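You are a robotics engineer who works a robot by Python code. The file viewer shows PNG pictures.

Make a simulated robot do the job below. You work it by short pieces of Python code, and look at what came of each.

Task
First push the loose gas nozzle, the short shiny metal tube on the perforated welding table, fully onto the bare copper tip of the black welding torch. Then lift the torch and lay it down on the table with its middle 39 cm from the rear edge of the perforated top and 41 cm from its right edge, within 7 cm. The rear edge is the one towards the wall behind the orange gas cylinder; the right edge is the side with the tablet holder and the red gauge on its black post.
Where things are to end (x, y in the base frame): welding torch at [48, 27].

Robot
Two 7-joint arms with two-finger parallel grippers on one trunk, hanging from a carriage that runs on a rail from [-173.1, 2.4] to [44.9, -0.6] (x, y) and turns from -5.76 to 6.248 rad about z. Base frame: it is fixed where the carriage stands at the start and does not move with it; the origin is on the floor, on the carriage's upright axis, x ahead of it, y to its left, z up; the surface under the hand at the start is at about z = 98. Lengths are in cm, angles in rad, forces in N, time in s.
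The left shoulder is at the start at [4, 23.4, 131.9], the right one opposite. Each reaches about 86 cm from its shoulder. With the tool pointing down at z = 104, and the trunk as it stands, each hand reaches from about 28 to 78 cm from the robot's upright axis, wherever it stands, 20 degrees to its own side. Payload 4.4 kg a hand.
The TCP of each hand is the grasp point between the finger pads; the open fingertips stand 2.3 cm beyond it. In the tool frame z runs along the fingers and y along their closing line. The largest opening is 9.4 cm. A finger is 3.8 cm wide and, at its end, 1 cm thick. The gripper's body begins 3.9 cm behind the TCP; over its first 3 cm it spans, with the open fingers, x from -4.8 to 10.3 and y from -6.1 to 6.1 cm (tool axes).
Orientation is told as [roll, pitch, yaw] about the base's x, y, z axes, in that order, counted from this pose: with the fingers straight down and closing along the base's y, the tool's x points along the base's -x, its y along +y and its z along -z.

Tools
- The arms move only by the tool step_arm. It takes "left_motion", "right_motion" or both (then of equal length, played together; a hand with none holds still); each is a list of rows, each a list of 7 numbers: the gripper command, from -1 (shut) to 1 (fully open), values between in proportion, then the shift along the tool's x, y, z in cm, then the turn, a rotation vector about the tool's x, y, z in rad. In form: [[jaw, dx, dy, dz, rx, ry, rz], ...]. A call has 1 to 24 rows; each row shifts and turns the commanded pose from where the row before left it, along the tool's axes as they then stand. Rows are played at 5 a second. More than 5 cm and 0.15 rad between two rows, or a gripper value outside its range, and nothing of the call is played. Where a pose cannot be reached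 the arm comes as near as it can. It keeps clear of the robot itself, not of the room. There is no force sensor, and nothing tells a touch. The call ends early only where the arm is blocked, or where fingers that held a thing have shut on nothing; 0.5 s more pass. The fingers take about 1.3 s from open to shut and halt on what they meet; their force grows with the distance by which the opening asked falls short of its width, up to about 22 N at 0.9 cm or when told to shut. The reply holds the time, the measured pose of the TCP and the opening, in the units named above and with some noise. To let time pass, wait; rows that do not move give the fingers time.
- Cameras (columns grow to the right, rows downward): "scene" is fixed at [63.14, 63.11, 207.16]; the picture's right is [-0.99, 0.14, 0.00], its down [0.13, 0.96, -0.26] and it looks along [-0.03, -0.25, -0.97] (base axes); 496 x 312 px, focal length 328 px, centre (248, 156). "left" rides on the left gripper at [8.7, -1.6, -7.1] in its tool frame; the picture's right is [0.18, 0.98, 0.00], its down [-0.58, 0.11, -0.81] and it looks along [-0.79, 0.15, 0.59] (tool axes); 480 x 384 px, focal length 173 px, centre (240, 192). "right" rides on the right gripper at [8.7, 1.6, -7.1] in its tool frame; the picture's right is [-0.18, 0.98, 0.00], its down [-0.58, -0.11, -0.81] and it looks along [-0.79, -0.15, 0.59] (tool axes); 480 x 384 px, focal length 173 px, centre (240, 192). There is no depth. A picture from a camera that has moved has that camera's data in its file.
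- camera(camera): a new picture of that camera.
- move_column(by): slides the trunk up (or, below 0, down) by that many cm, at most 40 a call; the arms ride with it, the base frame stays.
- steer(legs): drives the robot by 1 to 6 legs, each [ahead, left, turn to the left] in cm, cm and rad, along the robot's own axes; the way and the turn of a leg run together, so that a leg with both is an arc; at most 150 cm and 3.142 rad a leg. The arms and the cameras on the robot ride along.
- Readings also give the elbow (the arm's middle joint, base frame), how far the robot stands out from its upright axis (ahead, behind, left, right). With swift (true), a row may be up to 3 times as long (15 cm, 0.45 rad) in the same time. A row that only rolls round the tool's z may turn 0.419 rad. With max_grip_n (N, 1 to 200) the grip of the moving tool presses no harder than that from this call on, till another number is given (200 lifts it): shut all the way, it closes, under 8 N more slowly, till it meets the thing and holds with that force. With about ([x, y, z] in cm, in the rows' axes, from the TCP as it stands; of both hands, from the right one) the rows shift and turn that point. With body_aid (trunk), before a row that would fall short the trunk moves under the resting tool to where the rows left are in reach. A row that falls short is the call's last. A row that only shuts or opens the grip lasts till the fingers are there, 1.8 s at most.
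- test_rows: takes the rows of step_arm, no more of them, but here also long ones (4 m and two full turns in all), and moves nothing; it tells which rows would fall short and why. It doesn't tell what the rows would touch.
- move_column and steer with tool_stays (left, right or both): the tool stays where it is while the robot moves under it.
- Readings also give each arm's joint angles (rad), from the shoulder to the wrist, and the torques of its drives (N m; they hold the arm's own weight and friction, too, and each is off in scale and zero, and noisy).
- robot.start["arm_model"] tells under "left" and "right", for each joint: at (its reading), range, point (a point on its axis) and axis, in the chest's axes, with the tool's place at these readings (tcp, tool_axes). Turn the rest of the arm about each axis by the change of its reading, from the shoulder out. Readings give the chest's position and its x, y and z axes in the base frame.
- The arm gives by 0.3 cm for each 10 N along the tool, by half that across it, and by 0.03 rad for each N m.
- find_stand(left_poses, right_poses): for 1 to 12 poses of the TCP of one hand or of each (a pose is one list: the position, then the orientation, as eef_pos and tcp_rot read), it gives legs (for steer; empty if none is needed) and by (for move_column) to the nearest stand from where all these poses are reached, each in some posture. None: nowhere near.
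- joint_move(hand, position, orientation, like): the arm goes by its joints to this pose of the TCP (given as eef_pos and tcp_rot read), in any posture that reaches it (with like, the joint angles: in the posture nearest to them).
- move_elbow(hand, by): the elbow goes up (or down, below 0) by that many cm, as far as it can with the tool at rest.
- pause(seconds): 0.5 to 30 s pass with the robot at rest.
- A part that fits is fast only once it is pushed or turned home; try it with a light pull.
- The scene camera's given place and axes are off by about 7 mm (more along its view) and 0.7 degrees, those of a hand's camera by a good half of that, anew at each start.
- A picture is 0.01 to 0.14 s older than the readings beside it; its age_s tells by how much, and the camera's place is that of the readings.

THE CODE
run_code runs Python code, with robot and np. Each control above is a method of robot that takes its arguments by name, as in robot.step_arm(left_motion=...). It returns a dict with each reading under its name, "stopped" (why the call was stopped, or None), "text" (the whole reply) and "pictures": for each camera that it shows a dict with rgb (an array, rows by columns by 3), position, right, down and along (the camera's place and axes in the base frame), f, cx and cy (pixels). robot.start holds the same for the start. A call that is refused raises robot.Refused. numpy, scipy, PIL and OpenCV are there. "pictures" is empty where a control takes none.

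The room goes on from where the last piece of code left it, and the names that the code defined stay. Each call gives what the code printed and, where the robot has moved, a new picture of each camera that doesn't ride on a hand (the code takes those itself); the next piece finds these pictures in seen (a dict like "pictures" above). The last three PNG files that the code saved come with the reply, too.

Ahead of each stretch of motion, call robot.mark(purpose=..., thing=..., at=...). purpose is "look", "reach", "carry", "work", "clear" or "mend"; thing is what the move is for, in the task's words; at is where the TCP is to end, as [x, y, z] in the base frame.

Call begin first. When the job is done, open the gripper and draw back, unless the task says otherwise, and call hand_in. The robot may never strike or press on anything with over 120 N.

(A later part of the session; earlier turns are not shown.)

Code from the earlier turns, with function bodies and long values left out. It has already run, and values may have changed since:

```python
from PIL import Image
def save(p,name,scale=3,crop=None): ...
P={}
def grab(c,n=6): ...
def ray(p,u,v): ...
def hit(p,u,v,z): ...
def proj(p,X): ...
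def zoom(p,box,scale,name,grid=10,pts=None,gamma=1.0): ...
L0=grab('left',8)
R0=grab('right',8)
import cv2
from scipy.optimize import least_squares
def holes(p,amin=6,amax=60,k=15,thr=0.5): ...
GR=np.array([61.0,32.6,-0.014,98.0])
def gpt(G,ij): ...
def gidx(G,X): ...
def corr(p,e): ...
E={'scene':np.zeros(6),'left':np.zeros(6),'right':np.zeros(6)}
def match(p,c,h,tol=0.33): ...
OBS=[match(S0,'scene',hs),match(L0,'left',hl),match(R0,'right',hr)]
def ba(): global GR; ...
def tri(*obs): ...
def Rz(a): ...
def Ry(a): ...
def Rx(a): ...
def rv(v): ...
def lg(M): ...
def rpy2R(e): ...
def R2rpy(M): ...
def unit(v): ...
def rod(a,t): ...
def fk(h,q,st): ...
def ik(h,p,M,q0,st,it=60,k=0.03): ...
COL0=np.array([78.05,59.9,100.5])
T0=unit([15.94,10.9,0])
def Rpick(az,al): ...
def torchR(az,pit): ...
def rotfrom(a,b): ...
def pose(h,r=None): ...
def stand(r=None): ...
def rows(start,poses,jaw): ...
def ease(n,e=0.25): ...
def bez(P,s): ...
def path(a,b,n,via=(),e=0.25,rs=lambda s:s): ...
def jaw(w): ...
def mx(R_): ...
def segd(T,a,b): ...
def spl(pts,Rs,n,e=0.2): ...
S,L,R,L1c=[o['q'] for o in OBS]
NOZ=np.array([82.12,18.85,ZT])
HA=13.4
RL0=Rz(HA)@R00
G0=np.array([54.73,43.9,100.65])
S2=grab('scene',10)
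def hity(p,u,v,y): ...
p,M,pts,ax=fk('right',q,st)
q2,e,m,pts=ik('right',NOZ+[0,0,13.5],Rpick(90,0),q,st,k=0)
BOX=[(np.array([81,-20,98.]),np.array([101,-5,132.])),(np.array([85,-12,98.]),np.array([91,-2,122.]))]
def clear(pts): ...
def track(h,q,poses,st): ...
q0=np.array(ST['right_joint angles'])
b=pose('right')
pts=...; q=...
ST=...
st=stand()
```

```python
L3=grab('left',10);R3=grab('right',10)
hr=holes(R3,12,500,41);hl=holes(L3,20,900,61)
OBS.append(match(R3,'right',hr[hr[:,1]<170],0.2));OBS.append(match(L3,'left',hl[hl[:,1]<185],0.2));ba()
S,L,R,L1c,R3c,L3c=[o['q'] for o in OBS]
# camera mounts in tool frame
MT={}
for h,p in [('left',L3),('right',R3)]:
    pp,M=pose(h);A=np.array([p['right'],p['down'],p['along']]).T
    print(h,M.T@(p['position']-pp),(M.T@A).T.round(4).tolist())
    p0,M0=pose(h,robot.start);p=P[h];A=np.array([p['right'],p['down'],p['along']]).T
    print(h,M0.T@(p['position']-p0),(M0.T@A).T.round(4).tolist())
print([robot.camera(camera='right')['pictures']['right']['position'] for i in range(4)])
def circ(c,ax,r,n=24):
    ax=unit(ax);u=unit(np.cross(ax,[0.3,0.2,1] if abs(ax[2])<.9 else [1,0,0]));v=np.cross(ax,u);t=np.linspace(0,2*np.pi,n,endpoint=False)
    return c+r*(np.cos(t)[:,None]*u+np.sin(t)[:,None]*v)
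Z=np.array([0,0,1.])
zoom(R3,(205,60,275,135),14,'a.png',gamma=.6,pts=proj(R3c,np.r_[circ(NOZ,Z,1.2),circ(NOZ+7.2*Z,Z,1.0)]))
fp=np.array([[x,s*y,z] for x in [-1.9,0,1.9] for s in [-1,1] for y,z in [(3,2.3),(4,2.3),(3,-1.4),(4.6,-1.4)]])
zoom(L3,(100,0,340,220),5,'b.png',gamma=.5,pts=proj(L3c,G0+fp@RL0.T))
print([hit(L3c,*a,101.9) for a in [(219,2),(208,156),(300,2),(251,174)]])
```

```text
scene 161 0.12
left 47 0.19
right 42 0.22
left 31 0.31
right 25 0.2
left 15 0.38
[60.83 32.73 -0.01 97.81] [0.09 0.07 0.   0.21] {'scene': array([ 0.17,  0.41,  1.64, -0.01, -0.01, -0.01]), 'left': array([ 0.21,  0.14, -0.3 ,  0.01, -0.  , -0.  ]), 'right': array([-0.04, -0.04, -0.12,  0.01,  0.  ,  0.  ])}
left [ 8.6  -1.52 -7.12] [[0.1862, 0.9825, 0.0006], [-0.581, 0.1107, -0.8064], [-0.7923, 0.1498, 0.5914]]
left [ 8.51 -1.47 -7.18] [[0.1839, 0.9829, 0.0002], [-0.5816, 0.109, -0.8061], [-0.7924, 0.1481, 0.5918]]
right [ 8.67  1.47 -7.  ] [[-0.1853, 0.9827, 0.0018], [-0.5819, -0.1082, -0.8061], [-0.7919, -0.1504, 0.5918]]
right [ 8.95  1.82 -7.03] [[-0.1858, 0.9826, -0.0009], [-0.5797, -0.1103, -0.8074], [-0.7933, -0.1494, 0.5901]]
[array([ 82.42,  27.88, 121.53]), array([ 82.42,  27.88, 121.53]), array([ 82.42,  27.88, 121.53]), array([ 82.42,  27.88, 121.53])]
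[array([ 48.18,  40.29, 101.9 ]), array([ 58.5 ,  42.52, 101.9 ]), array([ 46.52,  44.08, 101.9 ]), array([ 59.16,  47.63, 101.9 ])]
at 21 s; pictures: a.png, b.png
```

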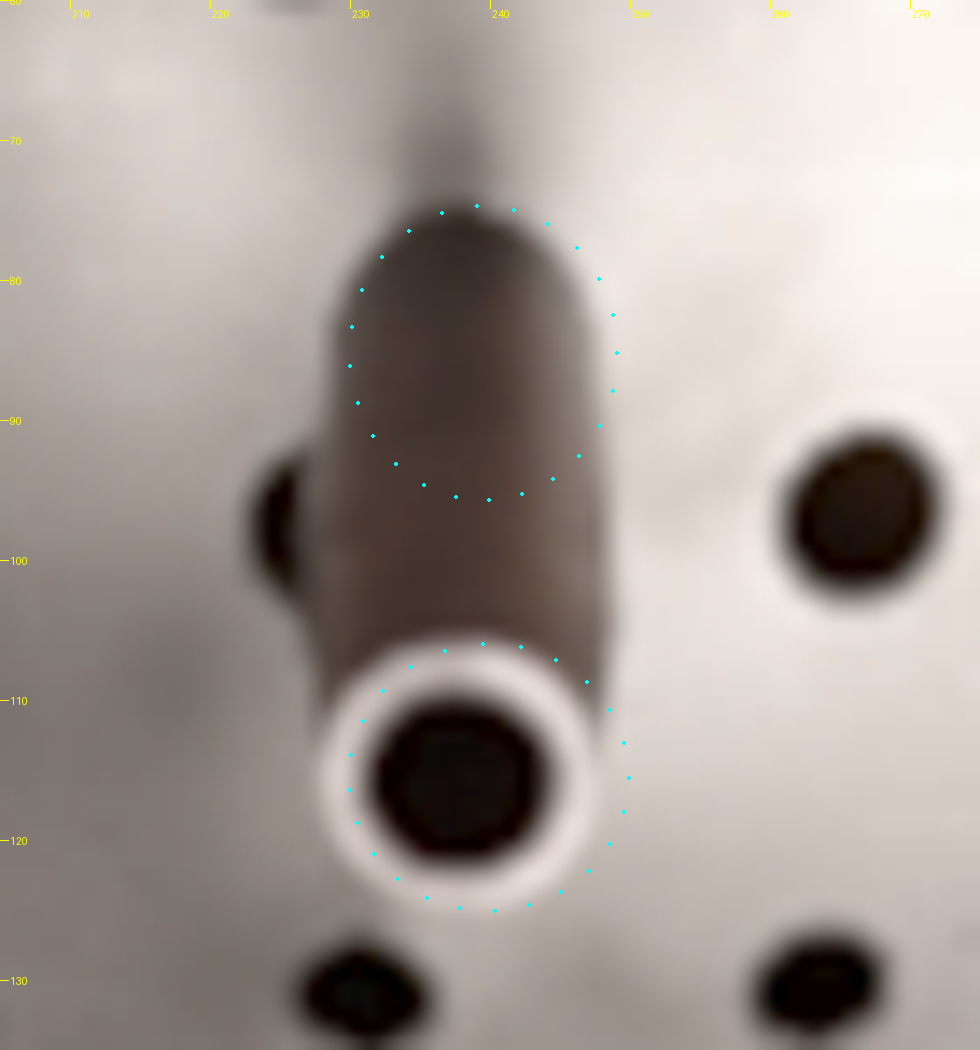

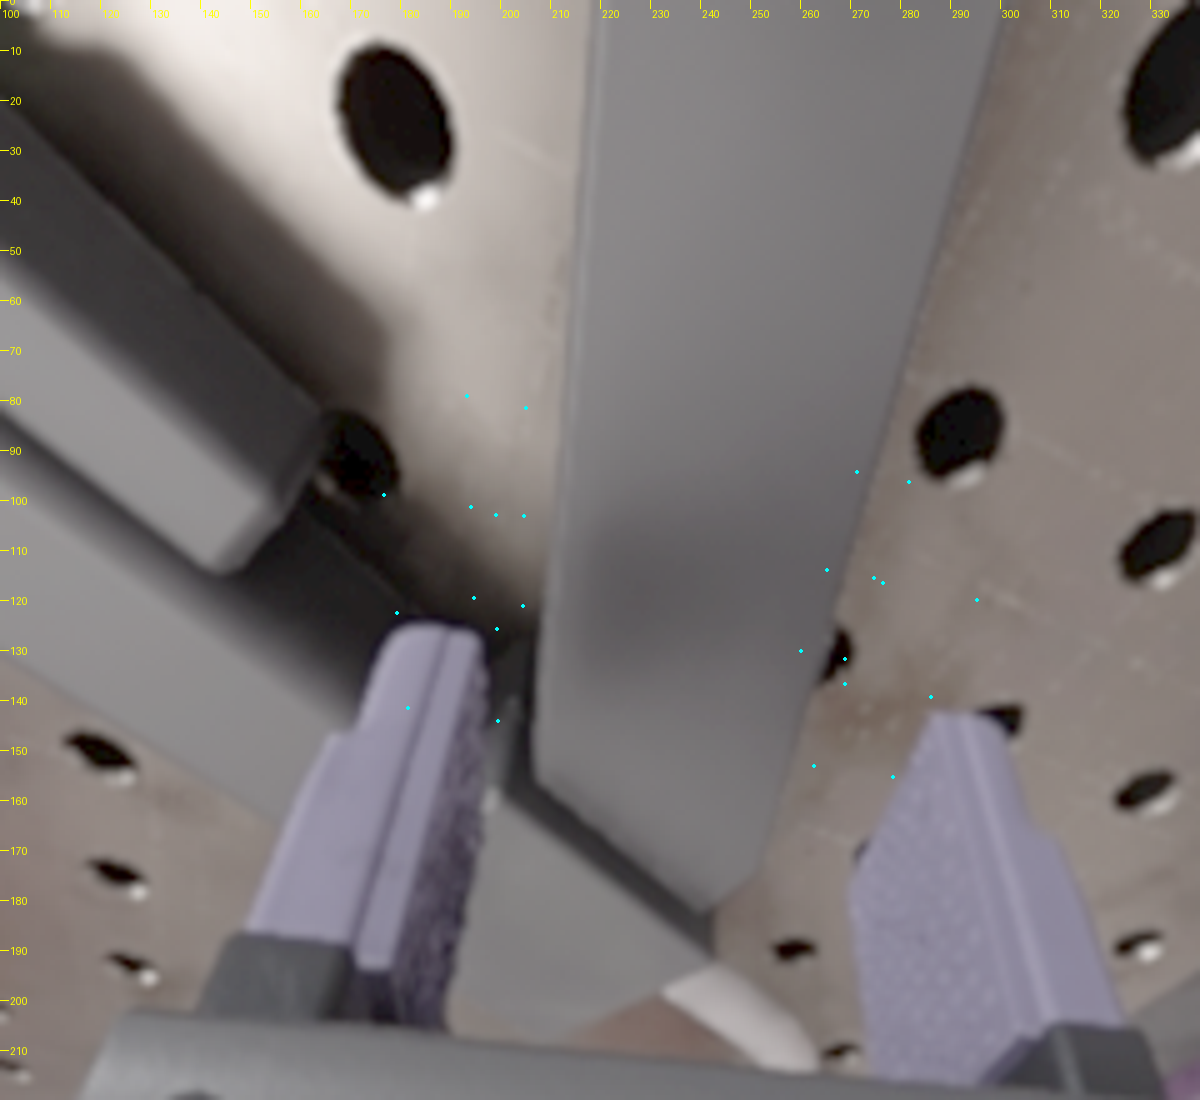

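```python
def orth(A): U,_,Vt=np.linalg.svd(A);return U@Vt
MT={h:(np.array([8.7,-s*1.6,-7.1]),orth(np.array([[s*.1848,.9828,0],[-.581,s*.1092,-.8066],[-.7927,s*.149,.5911]]).T)) for h,s in [('left',1),('right',-1)]}
def cpose(h,p=None):
    p=p or robot.camera(camera=h)['pictures'][h];A=orth(np.array([p['right'],p['down'],p['along']]).T);M=A@MT[h][1].T
    return p['position']-M@MT[h][0],M
a=cpose('left');b=cpose('right');print(a[0],R2rpy(a[1]).round(3),b[0],R2rpy(b[1]).round(3))
n1=hit(R3c,237.9,85.3,GR[3]);n2,_=tri((S,175.2,111.2),(L1c,38.5,218.8),(R3c,237.8,115.6));print(n1,n2,_)
NOZ=np.r_[(n1[:2]+n2[:2])/2,GR[3]];G0=np.array([54.7,44.05,100.65])
n=7
pl=path(a,(G0,RL0),n,via=[G0+[0,0,4]]);pr=path(b,(NOZ+[0,0,5.2],Rpick(92,0)),n,via=[NOZ+[0,0,12],NOZ+[0,0,9]])
rl=rows(a,pl,jaw(6.0));rr=rows(b,pr,jaw(4.6))
print(track('right',np.array(ST['right_joint angles']),pr,st)[2])
t=robot.test_rows(left_motion=rl,right_motion=rr)['text'];print(t)
if 'every row' in t and np.linalg.norm(NOZ[:2]-[82,18.9])<.5:
    robot.mark(purpose='reach',thing='gas nozzle and welding torch',at=[float(x) for x in NOZ+[0,0,5.2]])
    ST=robot.step_arm(left_motion=rl,right_motion=rr);print(ST['text'])
    L4=grab('left',8);R4=grab('right',8);save(L4,'a.png',2.5);save(R4,'b.png',2.5)
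```

```text
[ 54.83  44.16 107.57] [ 0.   -0.01  0.23] [ 82.13  19.13 114.32] [ 0.01  0.01 -1.43]
[81.92 18.9  97.81] [ 81.93  18.89 104.99] [0.03, 0.03, 0.02]
{'clr': np.float64(3.7), 'end': np.float64(3.7), 'err': np.float64(0.0), 'mar': np.float64(0.27)}
every row is in reach
time_s: 23.2
left_eef_pos: [54.52, 43.83, 100.63]
left_tcp_rot: [0.004, -0.006, 0.228]
left_gripper_width: 6.0
left_joint angles: [1.126, 0.351, -1.93, 1.187, 1.312, -0.956, 0.534]
left_joint torques: [20.87, 0.16, 6.75, 1.4, -0.06, 0.0, 0.03]
left_elbow: [28.64, 48.59, 136.3]
right_eef_pos: [81.96, 18.84, 103.26]
right_tcp_rot: [-0.003, 0.001, -1.532]
right_gripper_width: 4.6
right_joint angles: [1.281, 0.419, -2.155, 1.054, -1.454, 0.834, -0.246]
right_joint torques: [24.88, 3.29, 8.77, -1.12, 0.24, 0.26, -0.09]
right_elbow: [74.16, -4.29, 141.04]
left joints allow a turn about the tool's z of: [3.491, -2.618]
right joints allow a turn about the tool's z of: [3.316, -2.618]
trunk travel left (down, up): [-66.4, 10.6]
robot x, y, heading: [21.94, -0.68, 0.694]
stands out: [67.6, 9.4, 41.8, 44.6]
chest position: [22.14, -0.25, 152.55]
chest axes: [[0.7691, 0.6392, 0.0], [-0.6392, 0.7691, 0.0], [0.0, 0.0, 1.0]]
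at 23 s; pictures: scene, a.png, b.png
```

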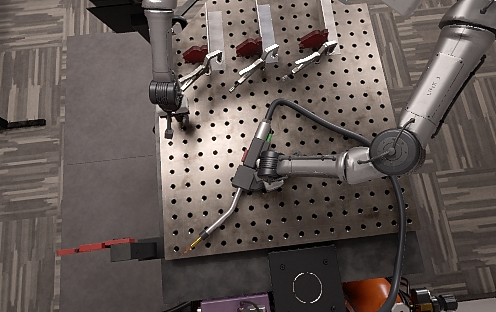

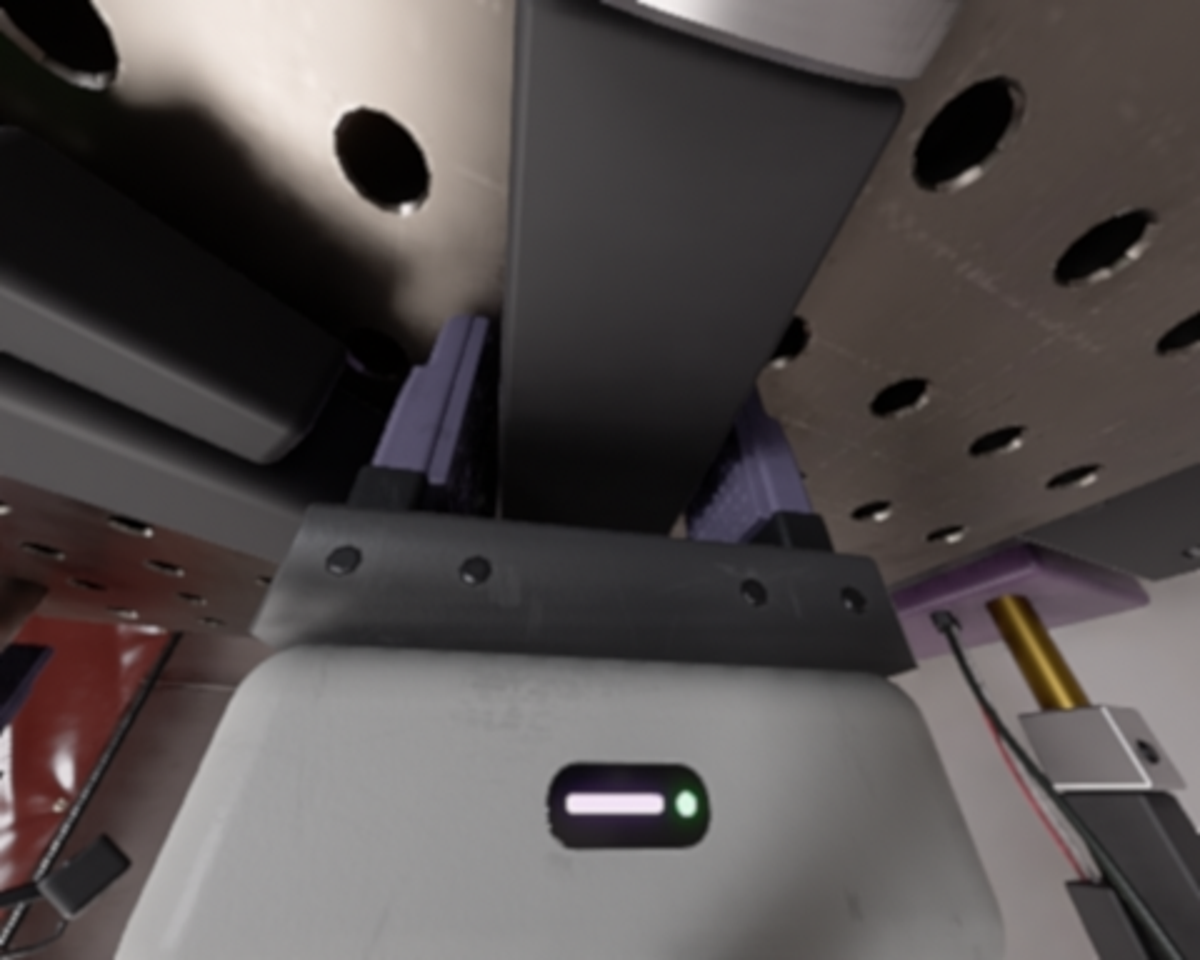

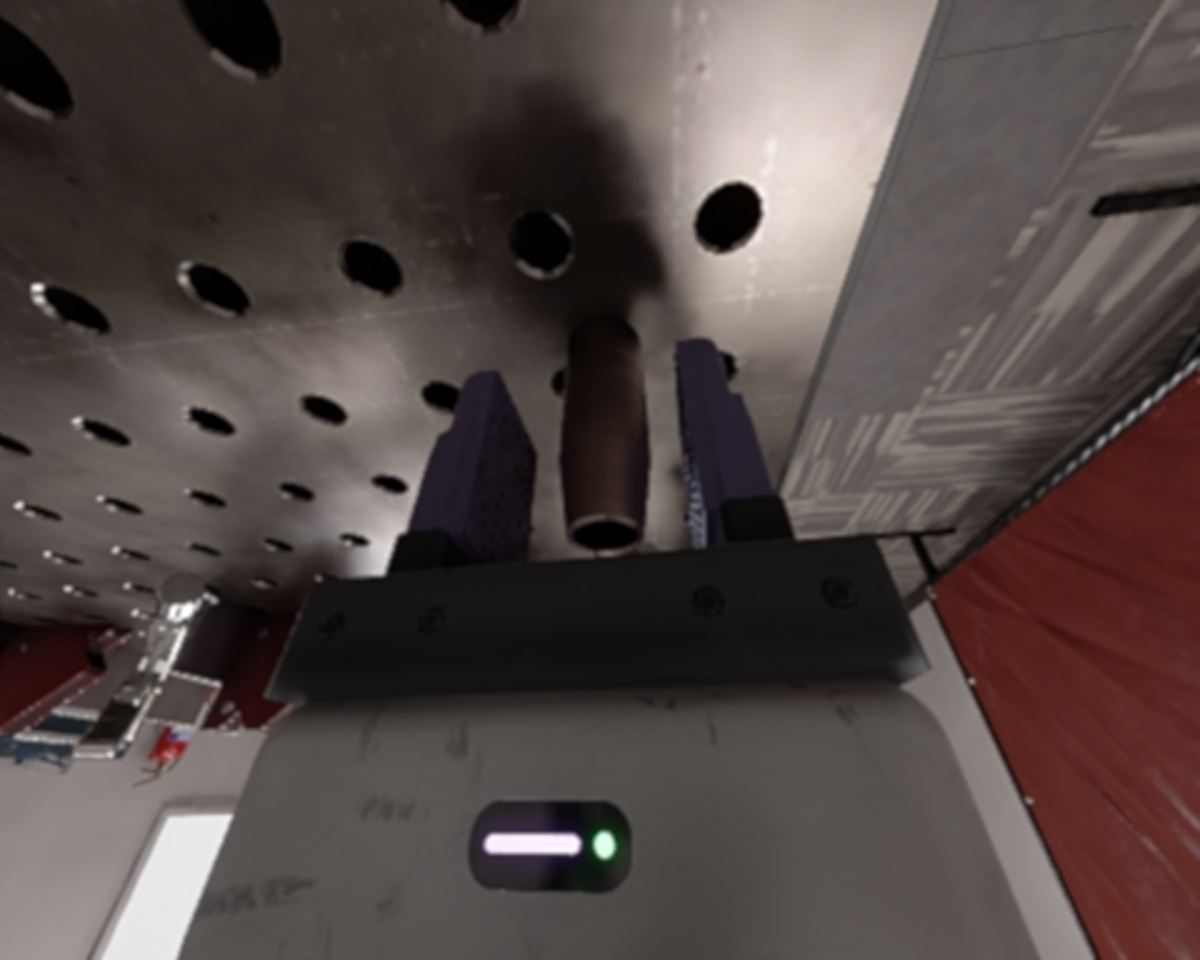

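```python
robot.mark(purpose='reach',thing='gas nozzle and welding torch',at=[float(x) for x in NOZ+[0,0,5.2]])
ST=robot.step_arm(left_motion=[[-1,0,0,0,0,0,0]],right_motion=[[-1,0,0,0,0,0,0]]);print(ST['text'])
st=stand();print(clear(fk('right',np.array(ST['right_joint angles']),st)[2]))
L5=grab('left',8);R5=grab('right',12);S5=grab('scene',10);save(L5,'a.png',2.5);zoom(R5,(190,105,295,230),8,'b.png',gamma=.5);zoom(S5,(150,90,320,270),6,'c.png')
ST5=ST
```

```text
time_s: 24.4
left_eef_pos: [54.53, 43.87, 100.64]
left_tcp_rot: [0.005, -0.001, 0.237]
left_gripper_width: 4.89
left_joint angles: [1.126, 0.347, -1.929, 1.183, 1.318, -0.963, 0.538]
left_joint torques: [20.11, -0.57, 6.79, 1.65, 0.36, 0.02, 0.03]
left_elbow: [28.9, 48.62, 136.16]
right_eef_pos: [81.99, 18.86, 103.29]
right_tcp_rot: [-0.003, 0.001, -1.532]
right_gripper_width: 2.46
right_joint angles: [1.281, 0.419, -2.155, 1.054, -1.454, 0.834, -0.246]
right_joint torques: [24.66, 2.43, 8.49, -0.7, 0.1, 0.02, 0.05]
right_elbow: [74.16, -4.29, 141.04]
left joints allow a turn about the tool's z of: [3.491, -2.618]
right joints allow a turn about the tool's z of: [3.316, -2.618]
trunk travel left (down, up): [-66.4, 10.6]
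robot x, y, heading: [21.94, -0.68, 0.694]
stands out: [67.7, 9.4, 41.7, 44.6]
chest position: [22.15, -0.24, 152.55]
chest axes: [[0.769, 0.6392, 0.0002], [-0.6392, 0.769, 0.0002], [-0.0001, -0.0003, 1.0]]
2.4
at 24 s; pictures: scene, a.png, b.png, c.png
```

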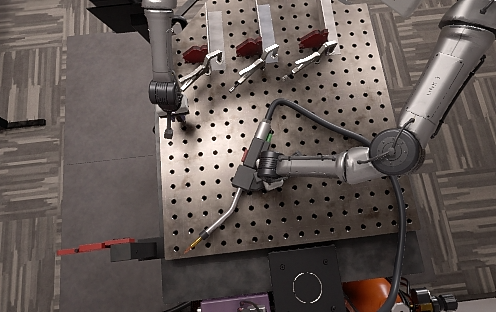

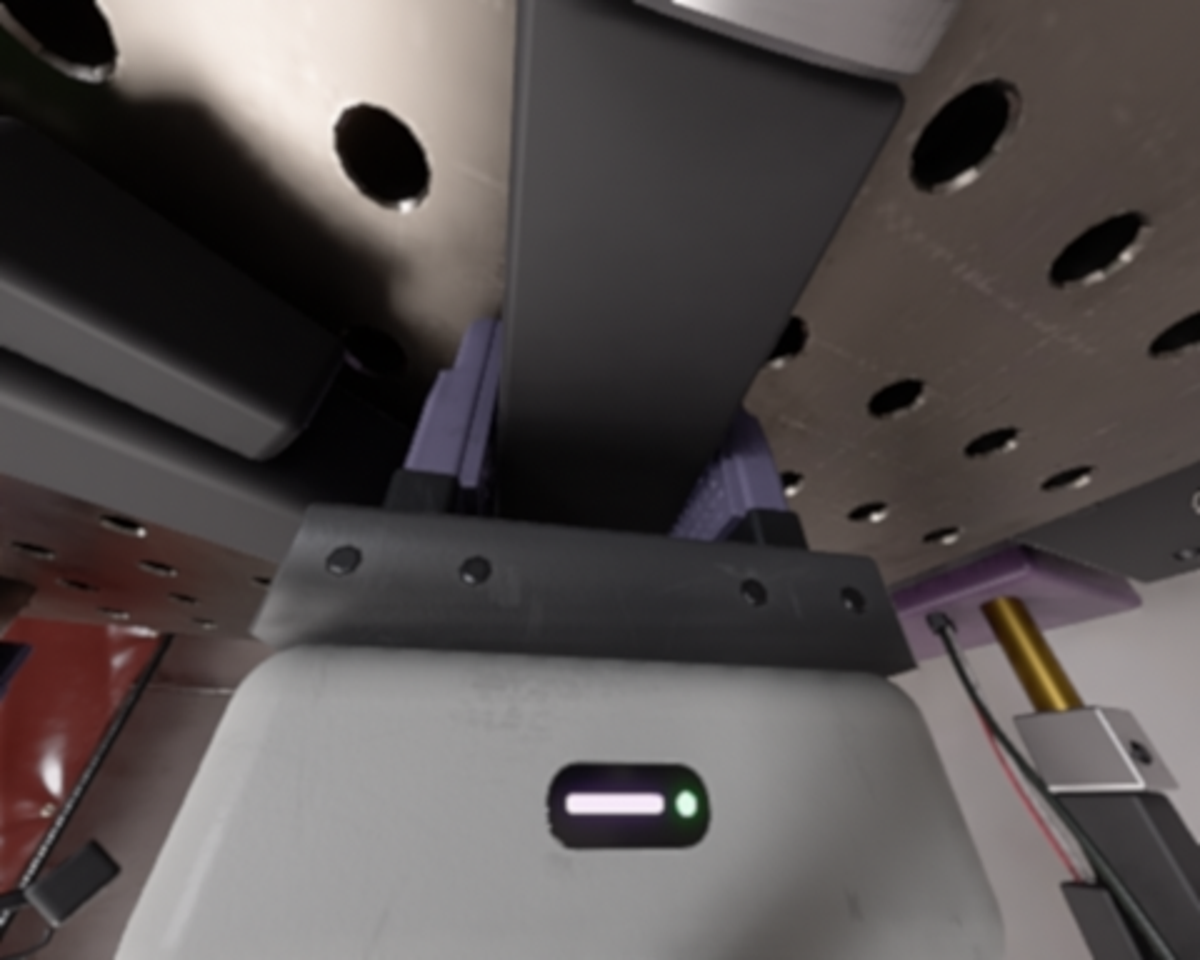

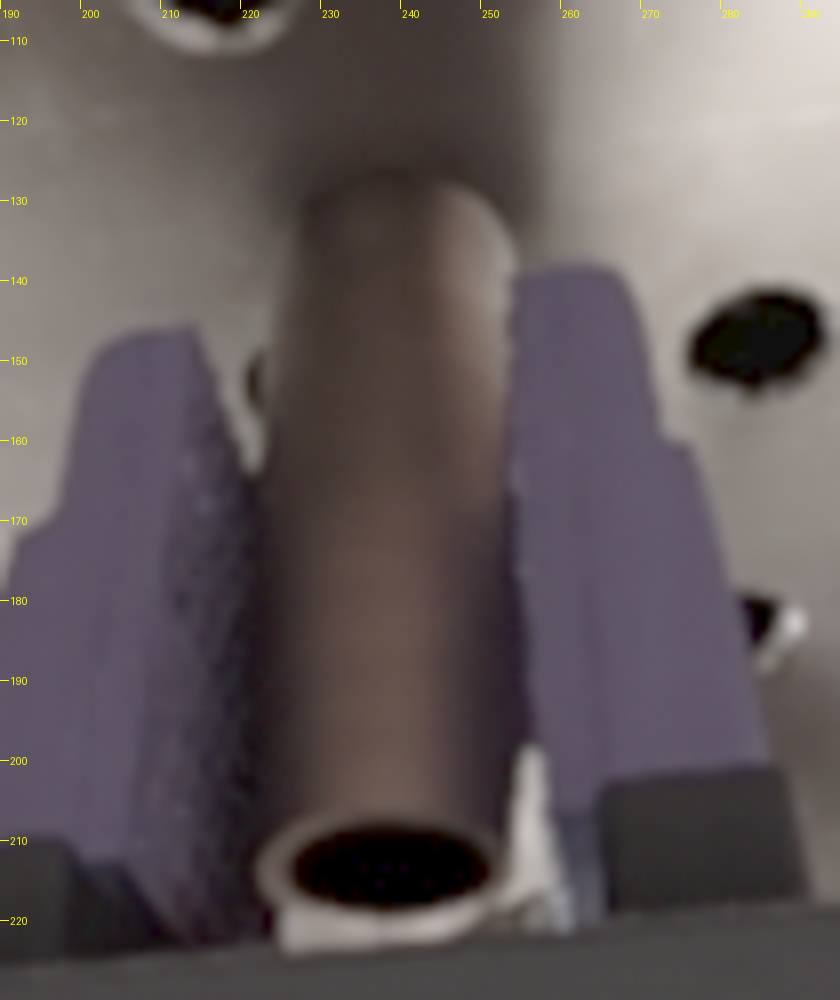

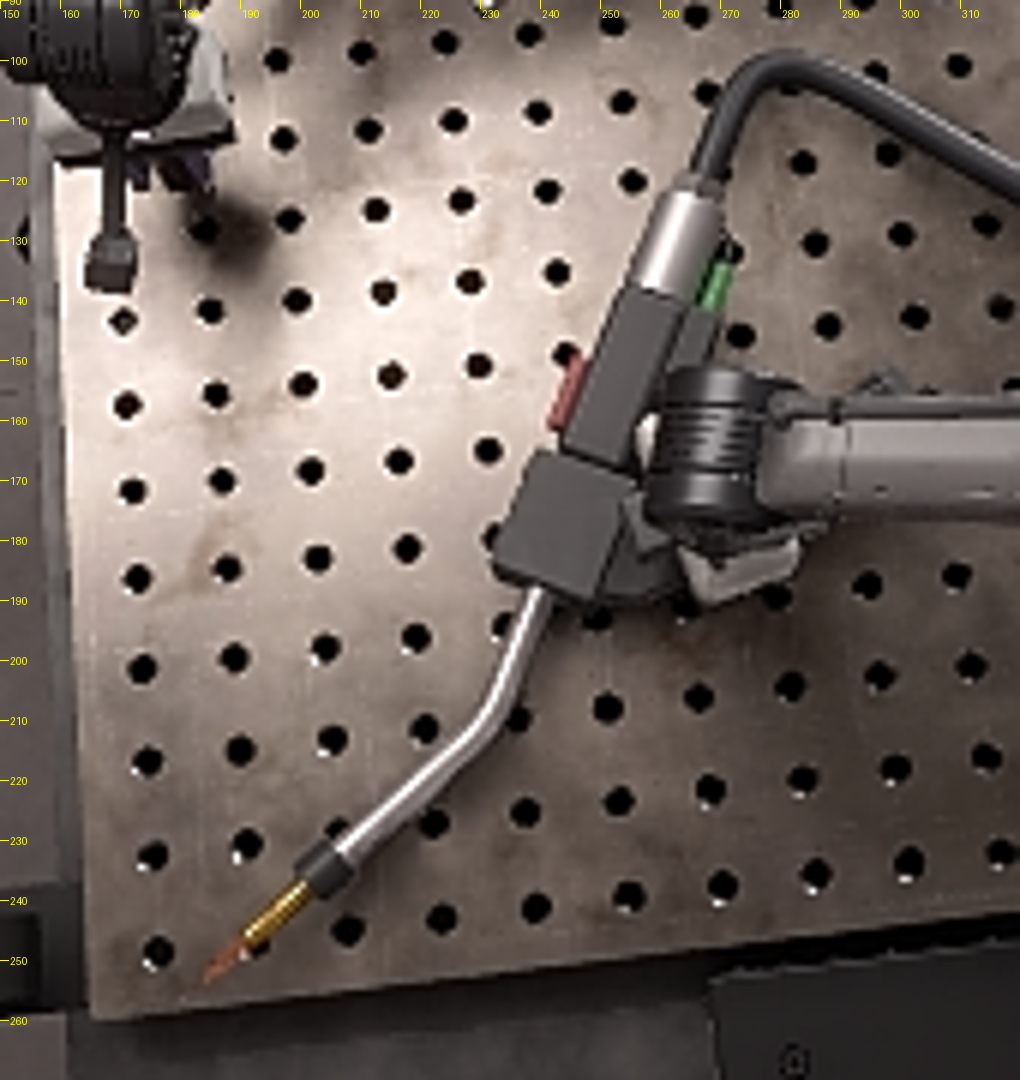

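```python
a=cpose('left');b=cpose('right');print(a[0],R2rpy(a[1]),b[0],R2rpy(b[1]))
LG=a
COL0=hit(S,201.2,237.3,100.6);T0=unit(hit(S,184.3,253,100.6)-hit(S,231.8,211,100.6));print(COL0,T0)
qr=np.array(ST['right_joint angles']);ql=np.array(ST['left_joint angles'])
qlow=ik('right',*b,[1.0,.45,-1.7,1.05,-1.8,1.05,-.25],st,k=0)[0];print(qlow)
for az,pit,gp in [(-20,35,(45,37,114)),(-22,35,(45,39,114)),(-15,35,(44,35,114)),(-20,30,(44,37,116)),(-20,40,(46,37,115))]:
    D=torchR(az,pit);gp=np.array(gp,float);M=rotfrom(b[1][:,2],-D@T0)@b[1]
    pre=(gp+D@(COL0+17*T0-a[0]),M);home=(gp+D@(COL0+5*T0-a[0]),M)
    print(az,pit,pre[0],'camdir',M[:,0],'L',track('left',ql,path(a,(gp,D@a[1]),10),st)[0])
    for q0 in [qr,qlow]:
        q=q0;cs=[]
        for ps in path(b,pre,12,via=[b[0]+[0,0,22]],rs=lambda s:s*s)+path(pre,home,3):
            q,pts,i=track('right',q,[ps],st);cs.append(float(i['clr']))
        print('   ',cs,q,pts[3])
```

```text
[ 54.77  43.83 100.58] [0.   0.   0.24] [ 81.88  18.98 103.09] [-0.   -0.   -1.53]
[ 77.81  59.96 100.6 ] [0.83 0.56 0.  ]
[ 1.07  0.49 -1.68  1.06 -1.81  1.06 -0.26]
-20 35 [ 79.8   24.55 139.9 ] camdir [0.12 0.94 0.31] L [ 1.29  0.84 -2.05  2.07  0.61 -0.55  0.31]
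    [2.8, 3.6, 5.3, 7.3, 9.3, 11.0, 12.4, 13.4, 13.5, 13.2, 12.9, 12.7, 11.8, 10.6, 9.7] [ 1.48  0.57 -1.72  1.34 -0.61  1.24 -0.42] [ 76.84  -8.02 149.17]
    [-0.6, -1.0, -0.3, 1.4, 3.4, 5.3, 6.2, 6.8, 7.2, 7.4, 7.3, 7.3, 6.0, 4.6, 3.6] [ 1.23  0.55 -1.29  1.34 -0.93  1.41 -0.24] [ 75.63  -8.51 142.26]
-22 35 [ 79.34  25.35 139.9 ] camdir [0.13 0.93 0.34] L [ 1.33  0.86 -2.08  2.03  0.73 -0.48  0.16]
    [2.8, 3.6, 5.4, 7.3, 9.3, 11.0, 12.4, 13.4, 13.4, 13.1, 12.7, 12.5, 11.6, 10.5, 9.5] [ 1.48  0.55 -1.71  1.33 -0.61  1.21 -0.42] [ 76.69  -7.45 148.97]
    [-0.6, -1.0, -0.3, 1.4, 3.4, 5.2, 6.1, 6.7, 7.1, 7.2, 7.1, 7.1, 5.8, 4.5, 3.5] [ 1.23  0.54 -1.28  1.33 -0.94  1.38 -0.24] [ 75.45  -7.9  142.09]
-15 35 [ 79.75  25.63 139.9 ] camdir [0.09 0.97 0.25] L [ 1.25  0.83 -2.04  2.14  0.45 -0.66  0.51]
    [2.8, 3.6, 5.4, 7.4, 9.4, 11.1, 12.6, 13.4, 13.5, 13.3, 13.0, 12.8, 11.9, 10.8, 9.9] [ 1.49  0.53 -1.73  1.29 -0.59  1.32 -0.39] [ 76.51  -6.55 149.29]
    [-0.6, -1.0, -0.2, 1.5, 3.5, 5.4, 6.3, 7.0, 7.5, 7.8, 7.9, 7.9, 6.5, 5.0, 3.9] [ 1.25  0.52 -1.3   1.29 -0.92  1.48 -0.22] [ 75.37  -7.07 142.47]
-20 30 [ 80.78  23.83 138.58] camdir [0.14 0.93 0.33] L [ 1.37  0.85 -2.07  2.13  0.74 -0.65  0.25]
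    [2.8, 3.6, 5.3, 7.1, 8.9, 10.5, 11.7, 12.5, 12.4, 11.9, 11.4, 11.1, 10.3, 9.3, 8.4] [ 1.44  0.58 -1.7   1.31 -0.54  1.27 -0.48] [ 76.79  -8.47 147.87]
    [-0.6, -1.0, -0.4, 1.3, 3.1, 4.9, 5.8, 6.3, 6.5, 6.5, 6.3, 6.2, 5.0, 3.7, 2.8] [ 1.2   0.56 -1.26  1.31 -0.86  1.43 -0.29] [ 75.41  -8.94 141.27]
-20 40 [ 78.54  25.37 144.02] camdir [0.09 0.95 0.29] L [ 1.27  0.85 -2.02  2.07  0.53 -0.49  0.35]
    [2.8, 3.7, 5.5, 7.7, 9.9, 12.0, 13.8, 14.9, 15.5, 15.7, 15.7, 15.7, 14.7, 13.5, 12.5] [ 1.57  0.56 -1.74  1.39 -0.65  1.23 -0.32] [ 76.92  -7.69 152.04]
    [-0.6, -1.0, -0.2, 1.7, 3.9, 5.8, 7.0, 7.9, 8.7, 9.3, 9.5, 9.6, 8.2, 6.7, 5.5] [ 1.31  0.55 -1.3   1.39 -0.98  1.42 -0.14] [ 76.1   -7.93 144.59]
at 24 s; pictures: none, as the robot has not moved
```

```python
DF=torchR(-20,35);GF=np.array([45,38,116.]);MF=rotfrom(b[1][:,2],-DF@T0)@b[1]
PRE=GF+DF@(COL0+17*T0-a[0])
n=6
pl=path(a,(a[0]+[-.3,-.2,5],a[1]),n);pr=path(b,(b[0]+[0,.3,14],b[1]),n)
rl=rows(a,pl,-1);rr=rows(b,pr,-1);print(mx(rl),mx(rr))
t=robot.test_rows(left_motion=rl,right_motion=rr)['text'];print(t)
def rep():
    global st
    st=stand()
    print('stopped',ST['stopped'],'t',ST['time_s'])
    for h in ['left','right']: print(h,ST[h+'_eef_pos'],ST[h+'_tcp_rot'],ST[h+'_gripper_width'],'\n   q',ST[h+'_joint angles'],'\n   tau',ST[h+'_joint torques'],'elbow',ST[h+'_elbow'])
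    print('clear',clear(fk('right',np.array(ST['right_joint angles']),st)[2]))
if 'every row' in t:
    robot.mark(purpose='carry',thing='gas nozzle',at=[float(x) for x in PRE])
    ST=robot.step_arm(left_motion=rl,right_motion=rr);rep()
    L6=grab('left',8);R6=grab('right',8);S6=grab('scene',8);save(L6,'a.png',2.5);save(R6,'b.png',2);zoom(S6,(150,90,320,270),6,'c.png')
```

```text
(np.float64(1.01), np.float64(0.0)) (np.float64(2.82), np.float64(0.0))
every row is in reach
stopped None t 27.2
left [54.32, 43.64, 105.56] [-0.002, 0.003, 0.232] 5.09 
   q [1.216, 0.412, -1.929, 1.346, 1.33, -1.026, 0.599] 
   tau [28.74, -1.13, 13.55, 2.36, 0.64, 0.73, 0.29] elbow [27.91, 50.83, 139.27]
right [82.01, 19.18, 117.06] [-0.003, -0.001, -1.532] 2.46 
   q [1.566, 0.552, -2.159, 1.384, -1.447, 0.991, -0.119] 
   tau [24.49, 1.52, 10.18, -0.85, 0.02, 0.1, 0.11] elbow [76.71, -8.09, 150.58]
clear 9.2
at 27 s; pictures: scene, a.png, b.png, c.png
```

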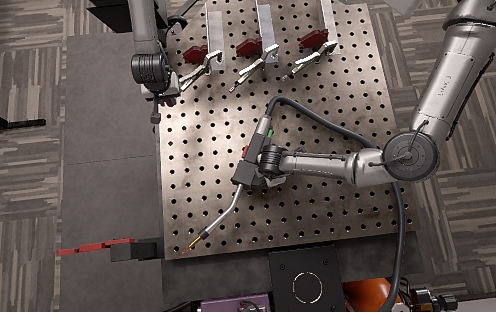

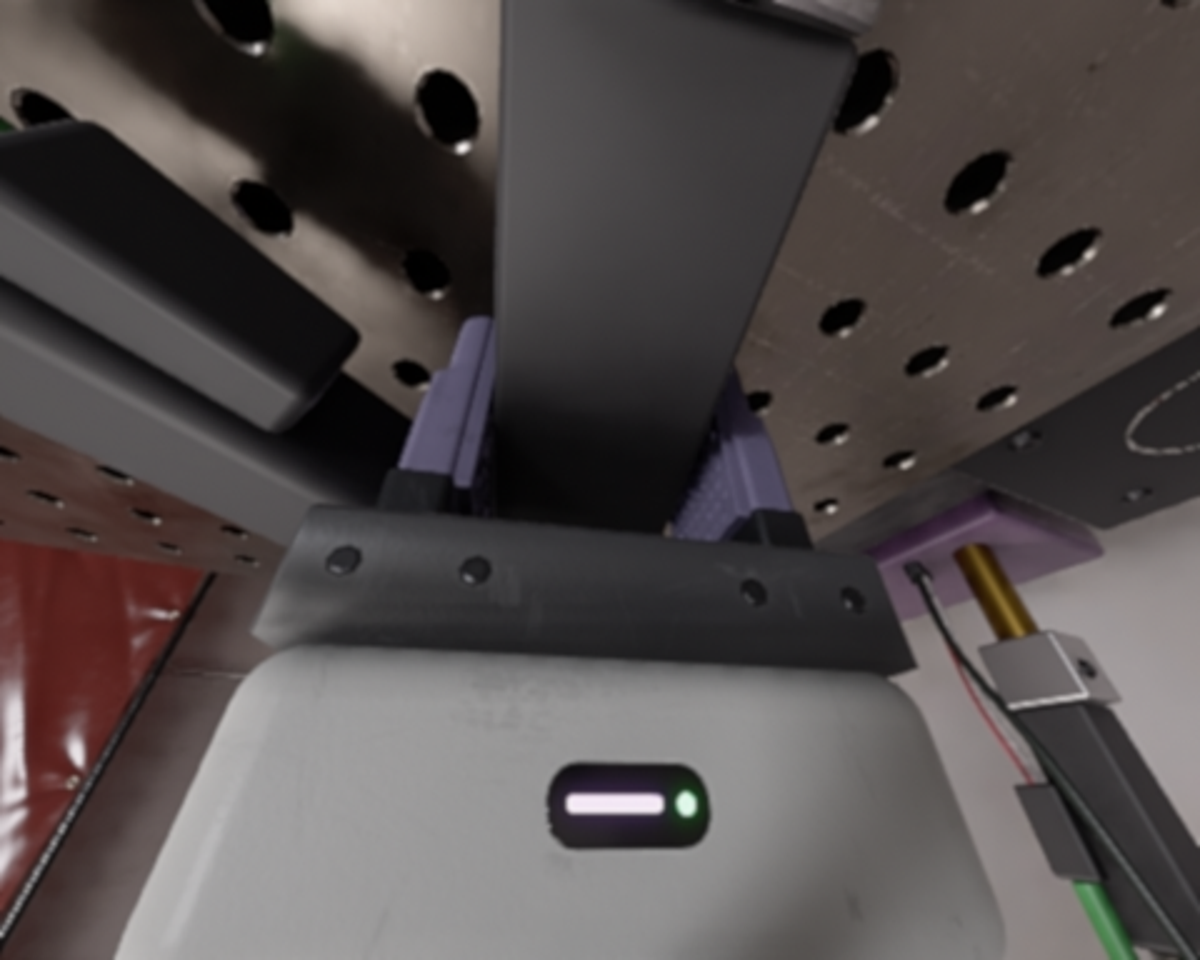

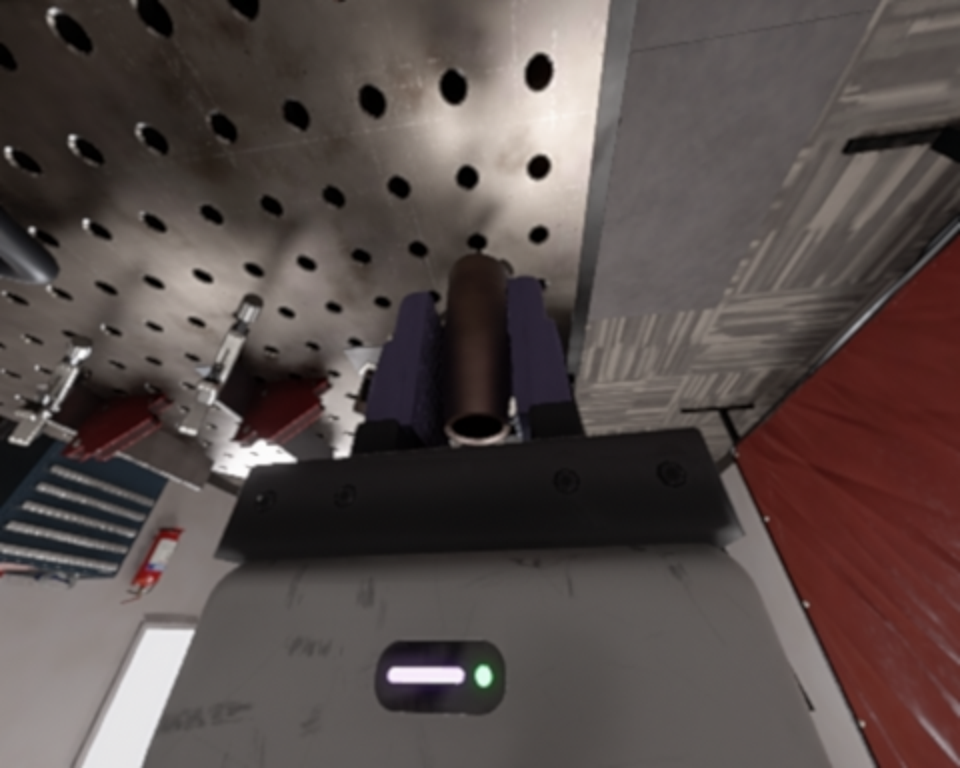

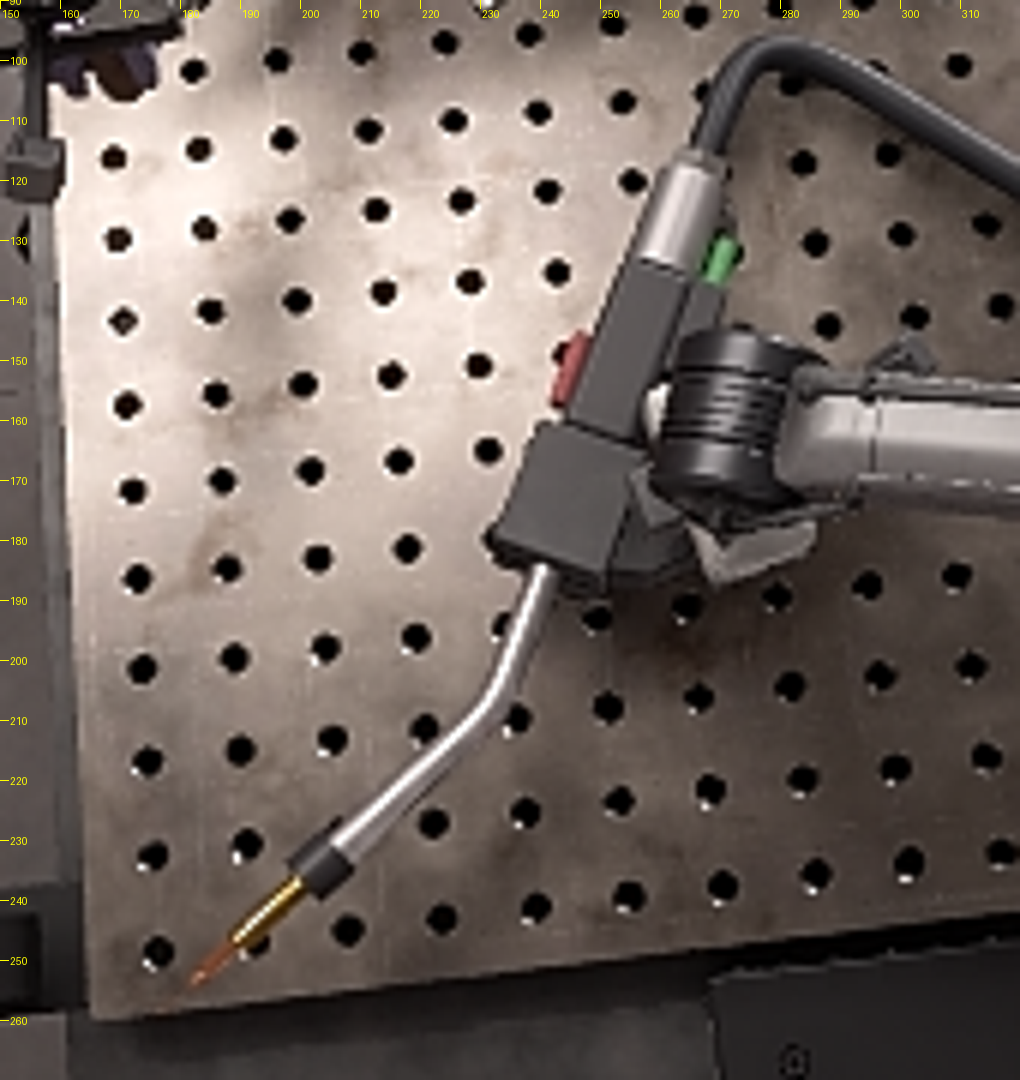

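```python
def cc(p,h): return corr(p,E[h])
L5c,L6c=cc(L5,'left'),cc(L6,'left')
A=np.concatenate([(255*(p['rgb'][:230]/255.)**.5).astype(np.uint8) for p in [L5,L6]],0)
Image.fromarray(A).resize((1440,1380),Image.BICUBIC).save('a.png')
# model points (start pose)
X_h=hit(L5c,361,38,101.7);X_s=tri((L5c,104,183.5),(L3c,143.5,114.5))[0];X_s2=tri((L5c,137,135),(L3c,166,83))[0];X_s3=hit(L5c,6,46,X_s2[2])
print(X_h,X_s,X_s2,X_s3)
Lo=[(X_h,(341.5,17.5)),(X_s,(111,173)),(X_s2,(143.5,135)),(X_s3,(38,49))]
So=[(hit(S,184.3,253,100.6),(182,253.6)),(hit(S,201.2,237.3,100.6),(200,237)),(hit(S,231.8,211,100.6),(232.3,208.3)),(hit(S,239.3,164.8,102.7),(240.3,160.2)),(hit(S,248.7,189.5,102.9),(249.5,185.3)),(hit(S,232,183,103),(232,178.8)),(hit(S,267,121,100.3),(266.8,116.8))]
def fitT(obs,x0,c):
    def res(x): return np.concatenate([proj(p,rv(x[3:])@(X-c)+c+x[:3])-uv for p,ol in obs for X,uv in ol])
    s=least_squares(res,x0);return s.x,s.fun
x,f=fitT([(L6c,Lo),(S,So)],np.array([0,0,5,0,0,0.]),LG[0]);print(x[:3],np.degrees(x[3:]),np.degrees(Rz(HA).T@x[3:]),f)
print(cpose('left')[0]-LG[0])
for X,_ in So: print(rv(x[3:])@(X-LG[0])+LG[0]+x[:3])
def jac(h,r):
    p,M,pts,ax=fk(h,np.array(r[h+'_joint angles']),stand(r));return np.r_[np.cross(ax,p-pts).T/100,ax.T]
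J=jac('left',ST);dt=np.array(ST['left_joint torques'])-np.array([21,.5,7.3,1.2,0,0,0]);w=np.array([1,1,1,1,8,8,8])
print(np.linalg.lstsq(J.T*w[:,None],dt*w,rcond=None)[0]);print(J.T)
print(np.linalg.lstsq(J.T[:,2:]*w[:,None],dt*w,rcond=None)[0])
```

```text
[ 46.28  43.96 101.7 ] [ 56.28  36.61 101.92] [54.52 37.5  99.31] [52.06 32.8  99.31]
[-0.46 -0.14  4.87] [ 5.09 -5.41  1.41] [ 3.7  -6.44  1.41] [-0.4   0.74 -1.82  1.71  1.45 -2.24  0.16 -0.52  0.12  1.29  0.63  0.38  0.94  0.52  0.23  0.06  1.73  0.11  1.43 -0.03  0.21  0.87]
[-0.43 -0.06  5.05]
[ 82.23  64.31 109.96]
[ 76.78  60.22 109.08]
[ 66.64  53.22 107.49]
[ 62.68  38.89 107.94]
[ 60.46  47.16 108.68]
[ 65.48  44.54 109.02]
[ 52.14  24.38 103.22]
[ 2.53 -0.79 15.78 -0.66 -0.07  0.29]
[[ 0.36  0.3   0.49  0.64 -0.77  0.  ]
 [-0.32  0.54 -0.04  0.27  0.22  0.94]
 [ 0.33 -0.05  0.28 -0.4  -0.86  0.32]
 [-0.04 -0.41  0.05 -0.56 -0.05 -0.83]
 [-0.05 -0.13  0.   -0.8   0.31  0.52]
 [ 0.15 -0.06  0.   -0.36 -0.93  0.  ]
 [-0.    0.   -0.    0.    0.    1.  ]]
[17.02 -0.81 -0.48  0.28]
at 27 s; pictures: a.png
```

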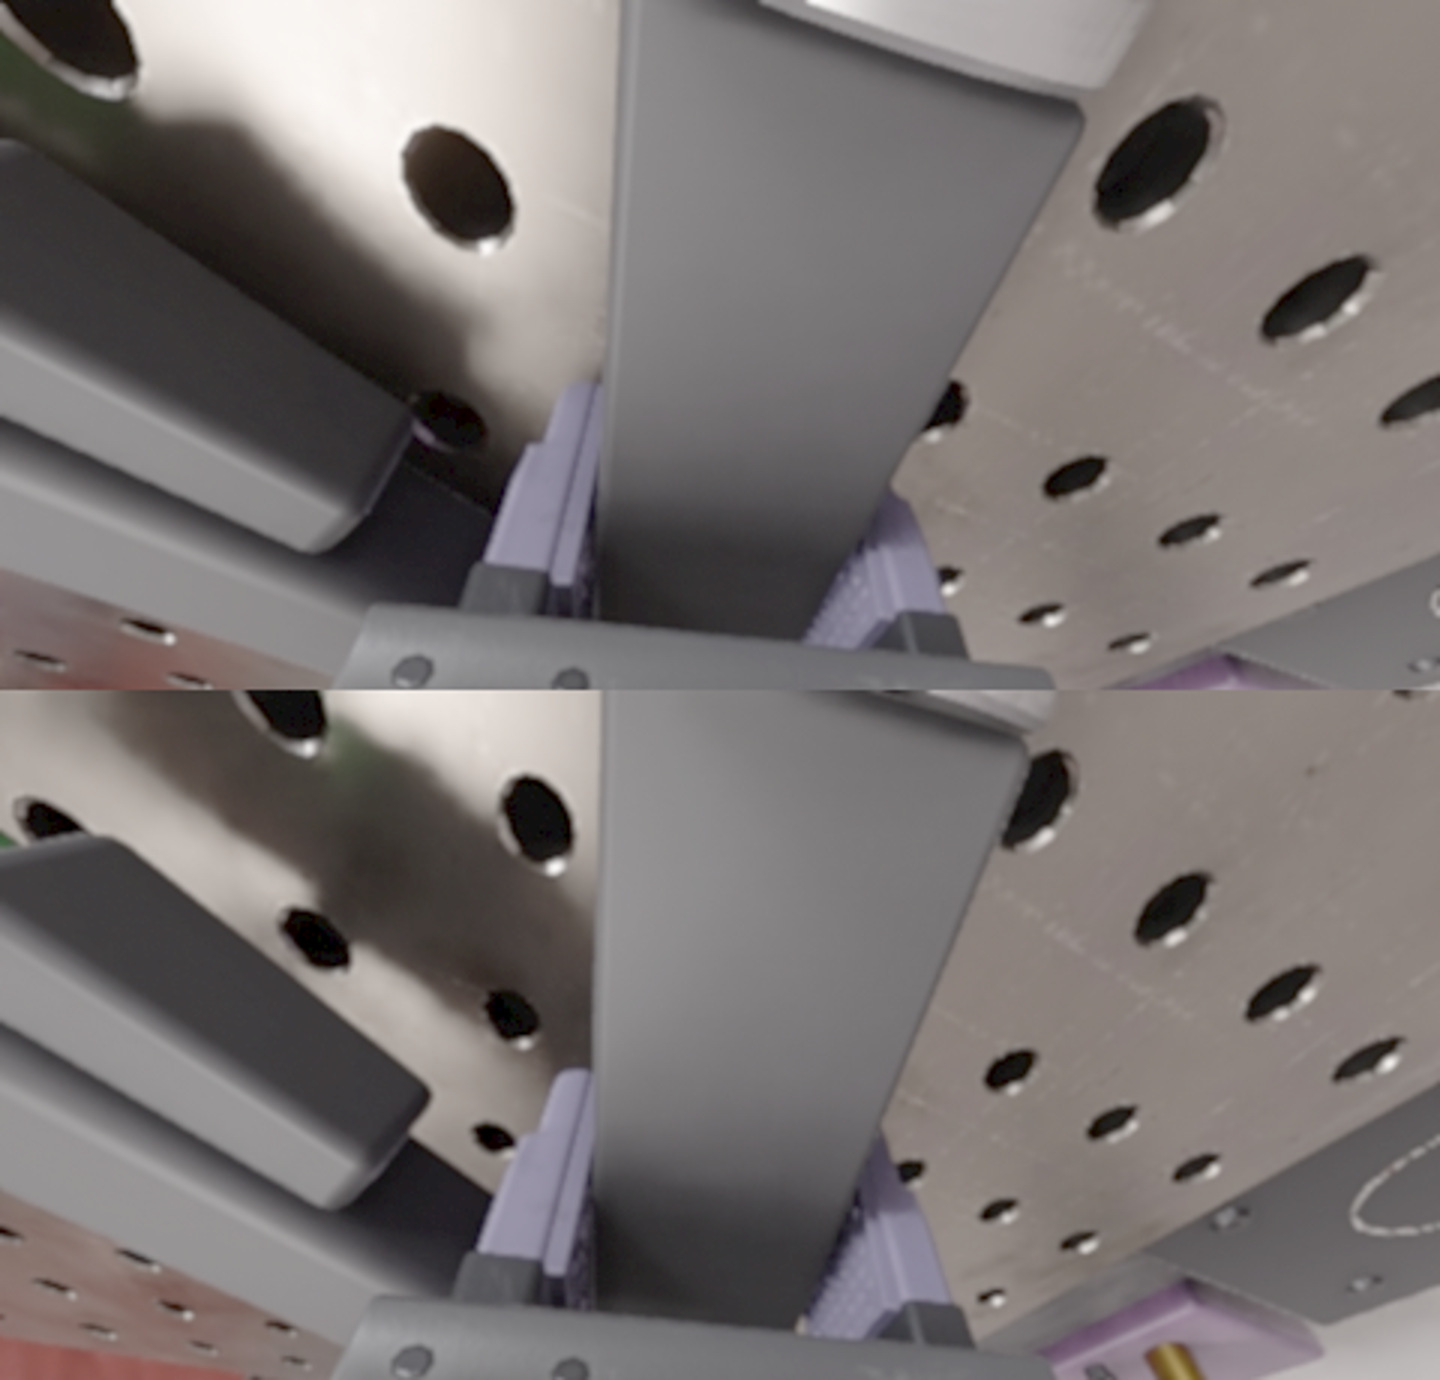

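```python
ST=robot.pause(seconds=2);rep()
L7=grab('left',8);S7=grab('scene',8)
def flow(p,q,uv,w=21):
    g=[cv2.cvtColor((255*(x['rgbf']/x['rgbf'].mean()*90/255).clip(0,1)**.6).astype(np.uint8),cv2.COLOR_RGB2GRAY) for x in (p,q)]
    a=np.array(uv,np.float32)[:,None];b,s,e=cv2.calcOpticalFlowPyrLK(g[0],g[1],a,None,winSize=(w,w),maxLevel=1);return (b-a)[:,0]
print(flow(L6,L7,[u for _,u in Lo]));print(flow(S6,S7,[u for _,u in So],9))
print(flow(R5,R6,[(238,213),(238,128)],31))
```

```text
stopped None t 29.2
left [54.31, 43.64, 105.55] [-0.002, 0.003, 0.232] 5.1 
   q [1.216, 0.412, -1.93, 1.346, 1.33, -1.026, 0.6] 
   tau [28.98, -0.59, 13.5, 2.44, 0.72, 0.77, 0.26] elbow [27.91, 50.83, 139.27]
right [81.98, 19.17, 117.05] [-0.003, -0.001, -1.532] 2.46 
   q [1.566, 0.552, -2.159, 1.384, -1.447, 0.991, -0.119] 
   tau [24.47, 1.5, 10.08, -1.5, 0.14, 0.2, -0.04] elbow [76.71, -8.09, 150.58]
clear 9.2
[[ 0.4   0.2 ]
 [ 0.58 -0.78]
 [ 0.4  -0.61]
 [ 0.56 -1.05]]
[[ 0.01 -0.01]
 [-0.07 -0.13]
 [-0.08 -0.03]
 [-0.   -0.  ]
 [ 0.01 -0.06]
 [ 0.02 -0.02]
 [ 0.01  0.08]]
[[  -0.12   -0.29]
 [-105.39 -133.32]]
at 29 s; pictures: scene
```

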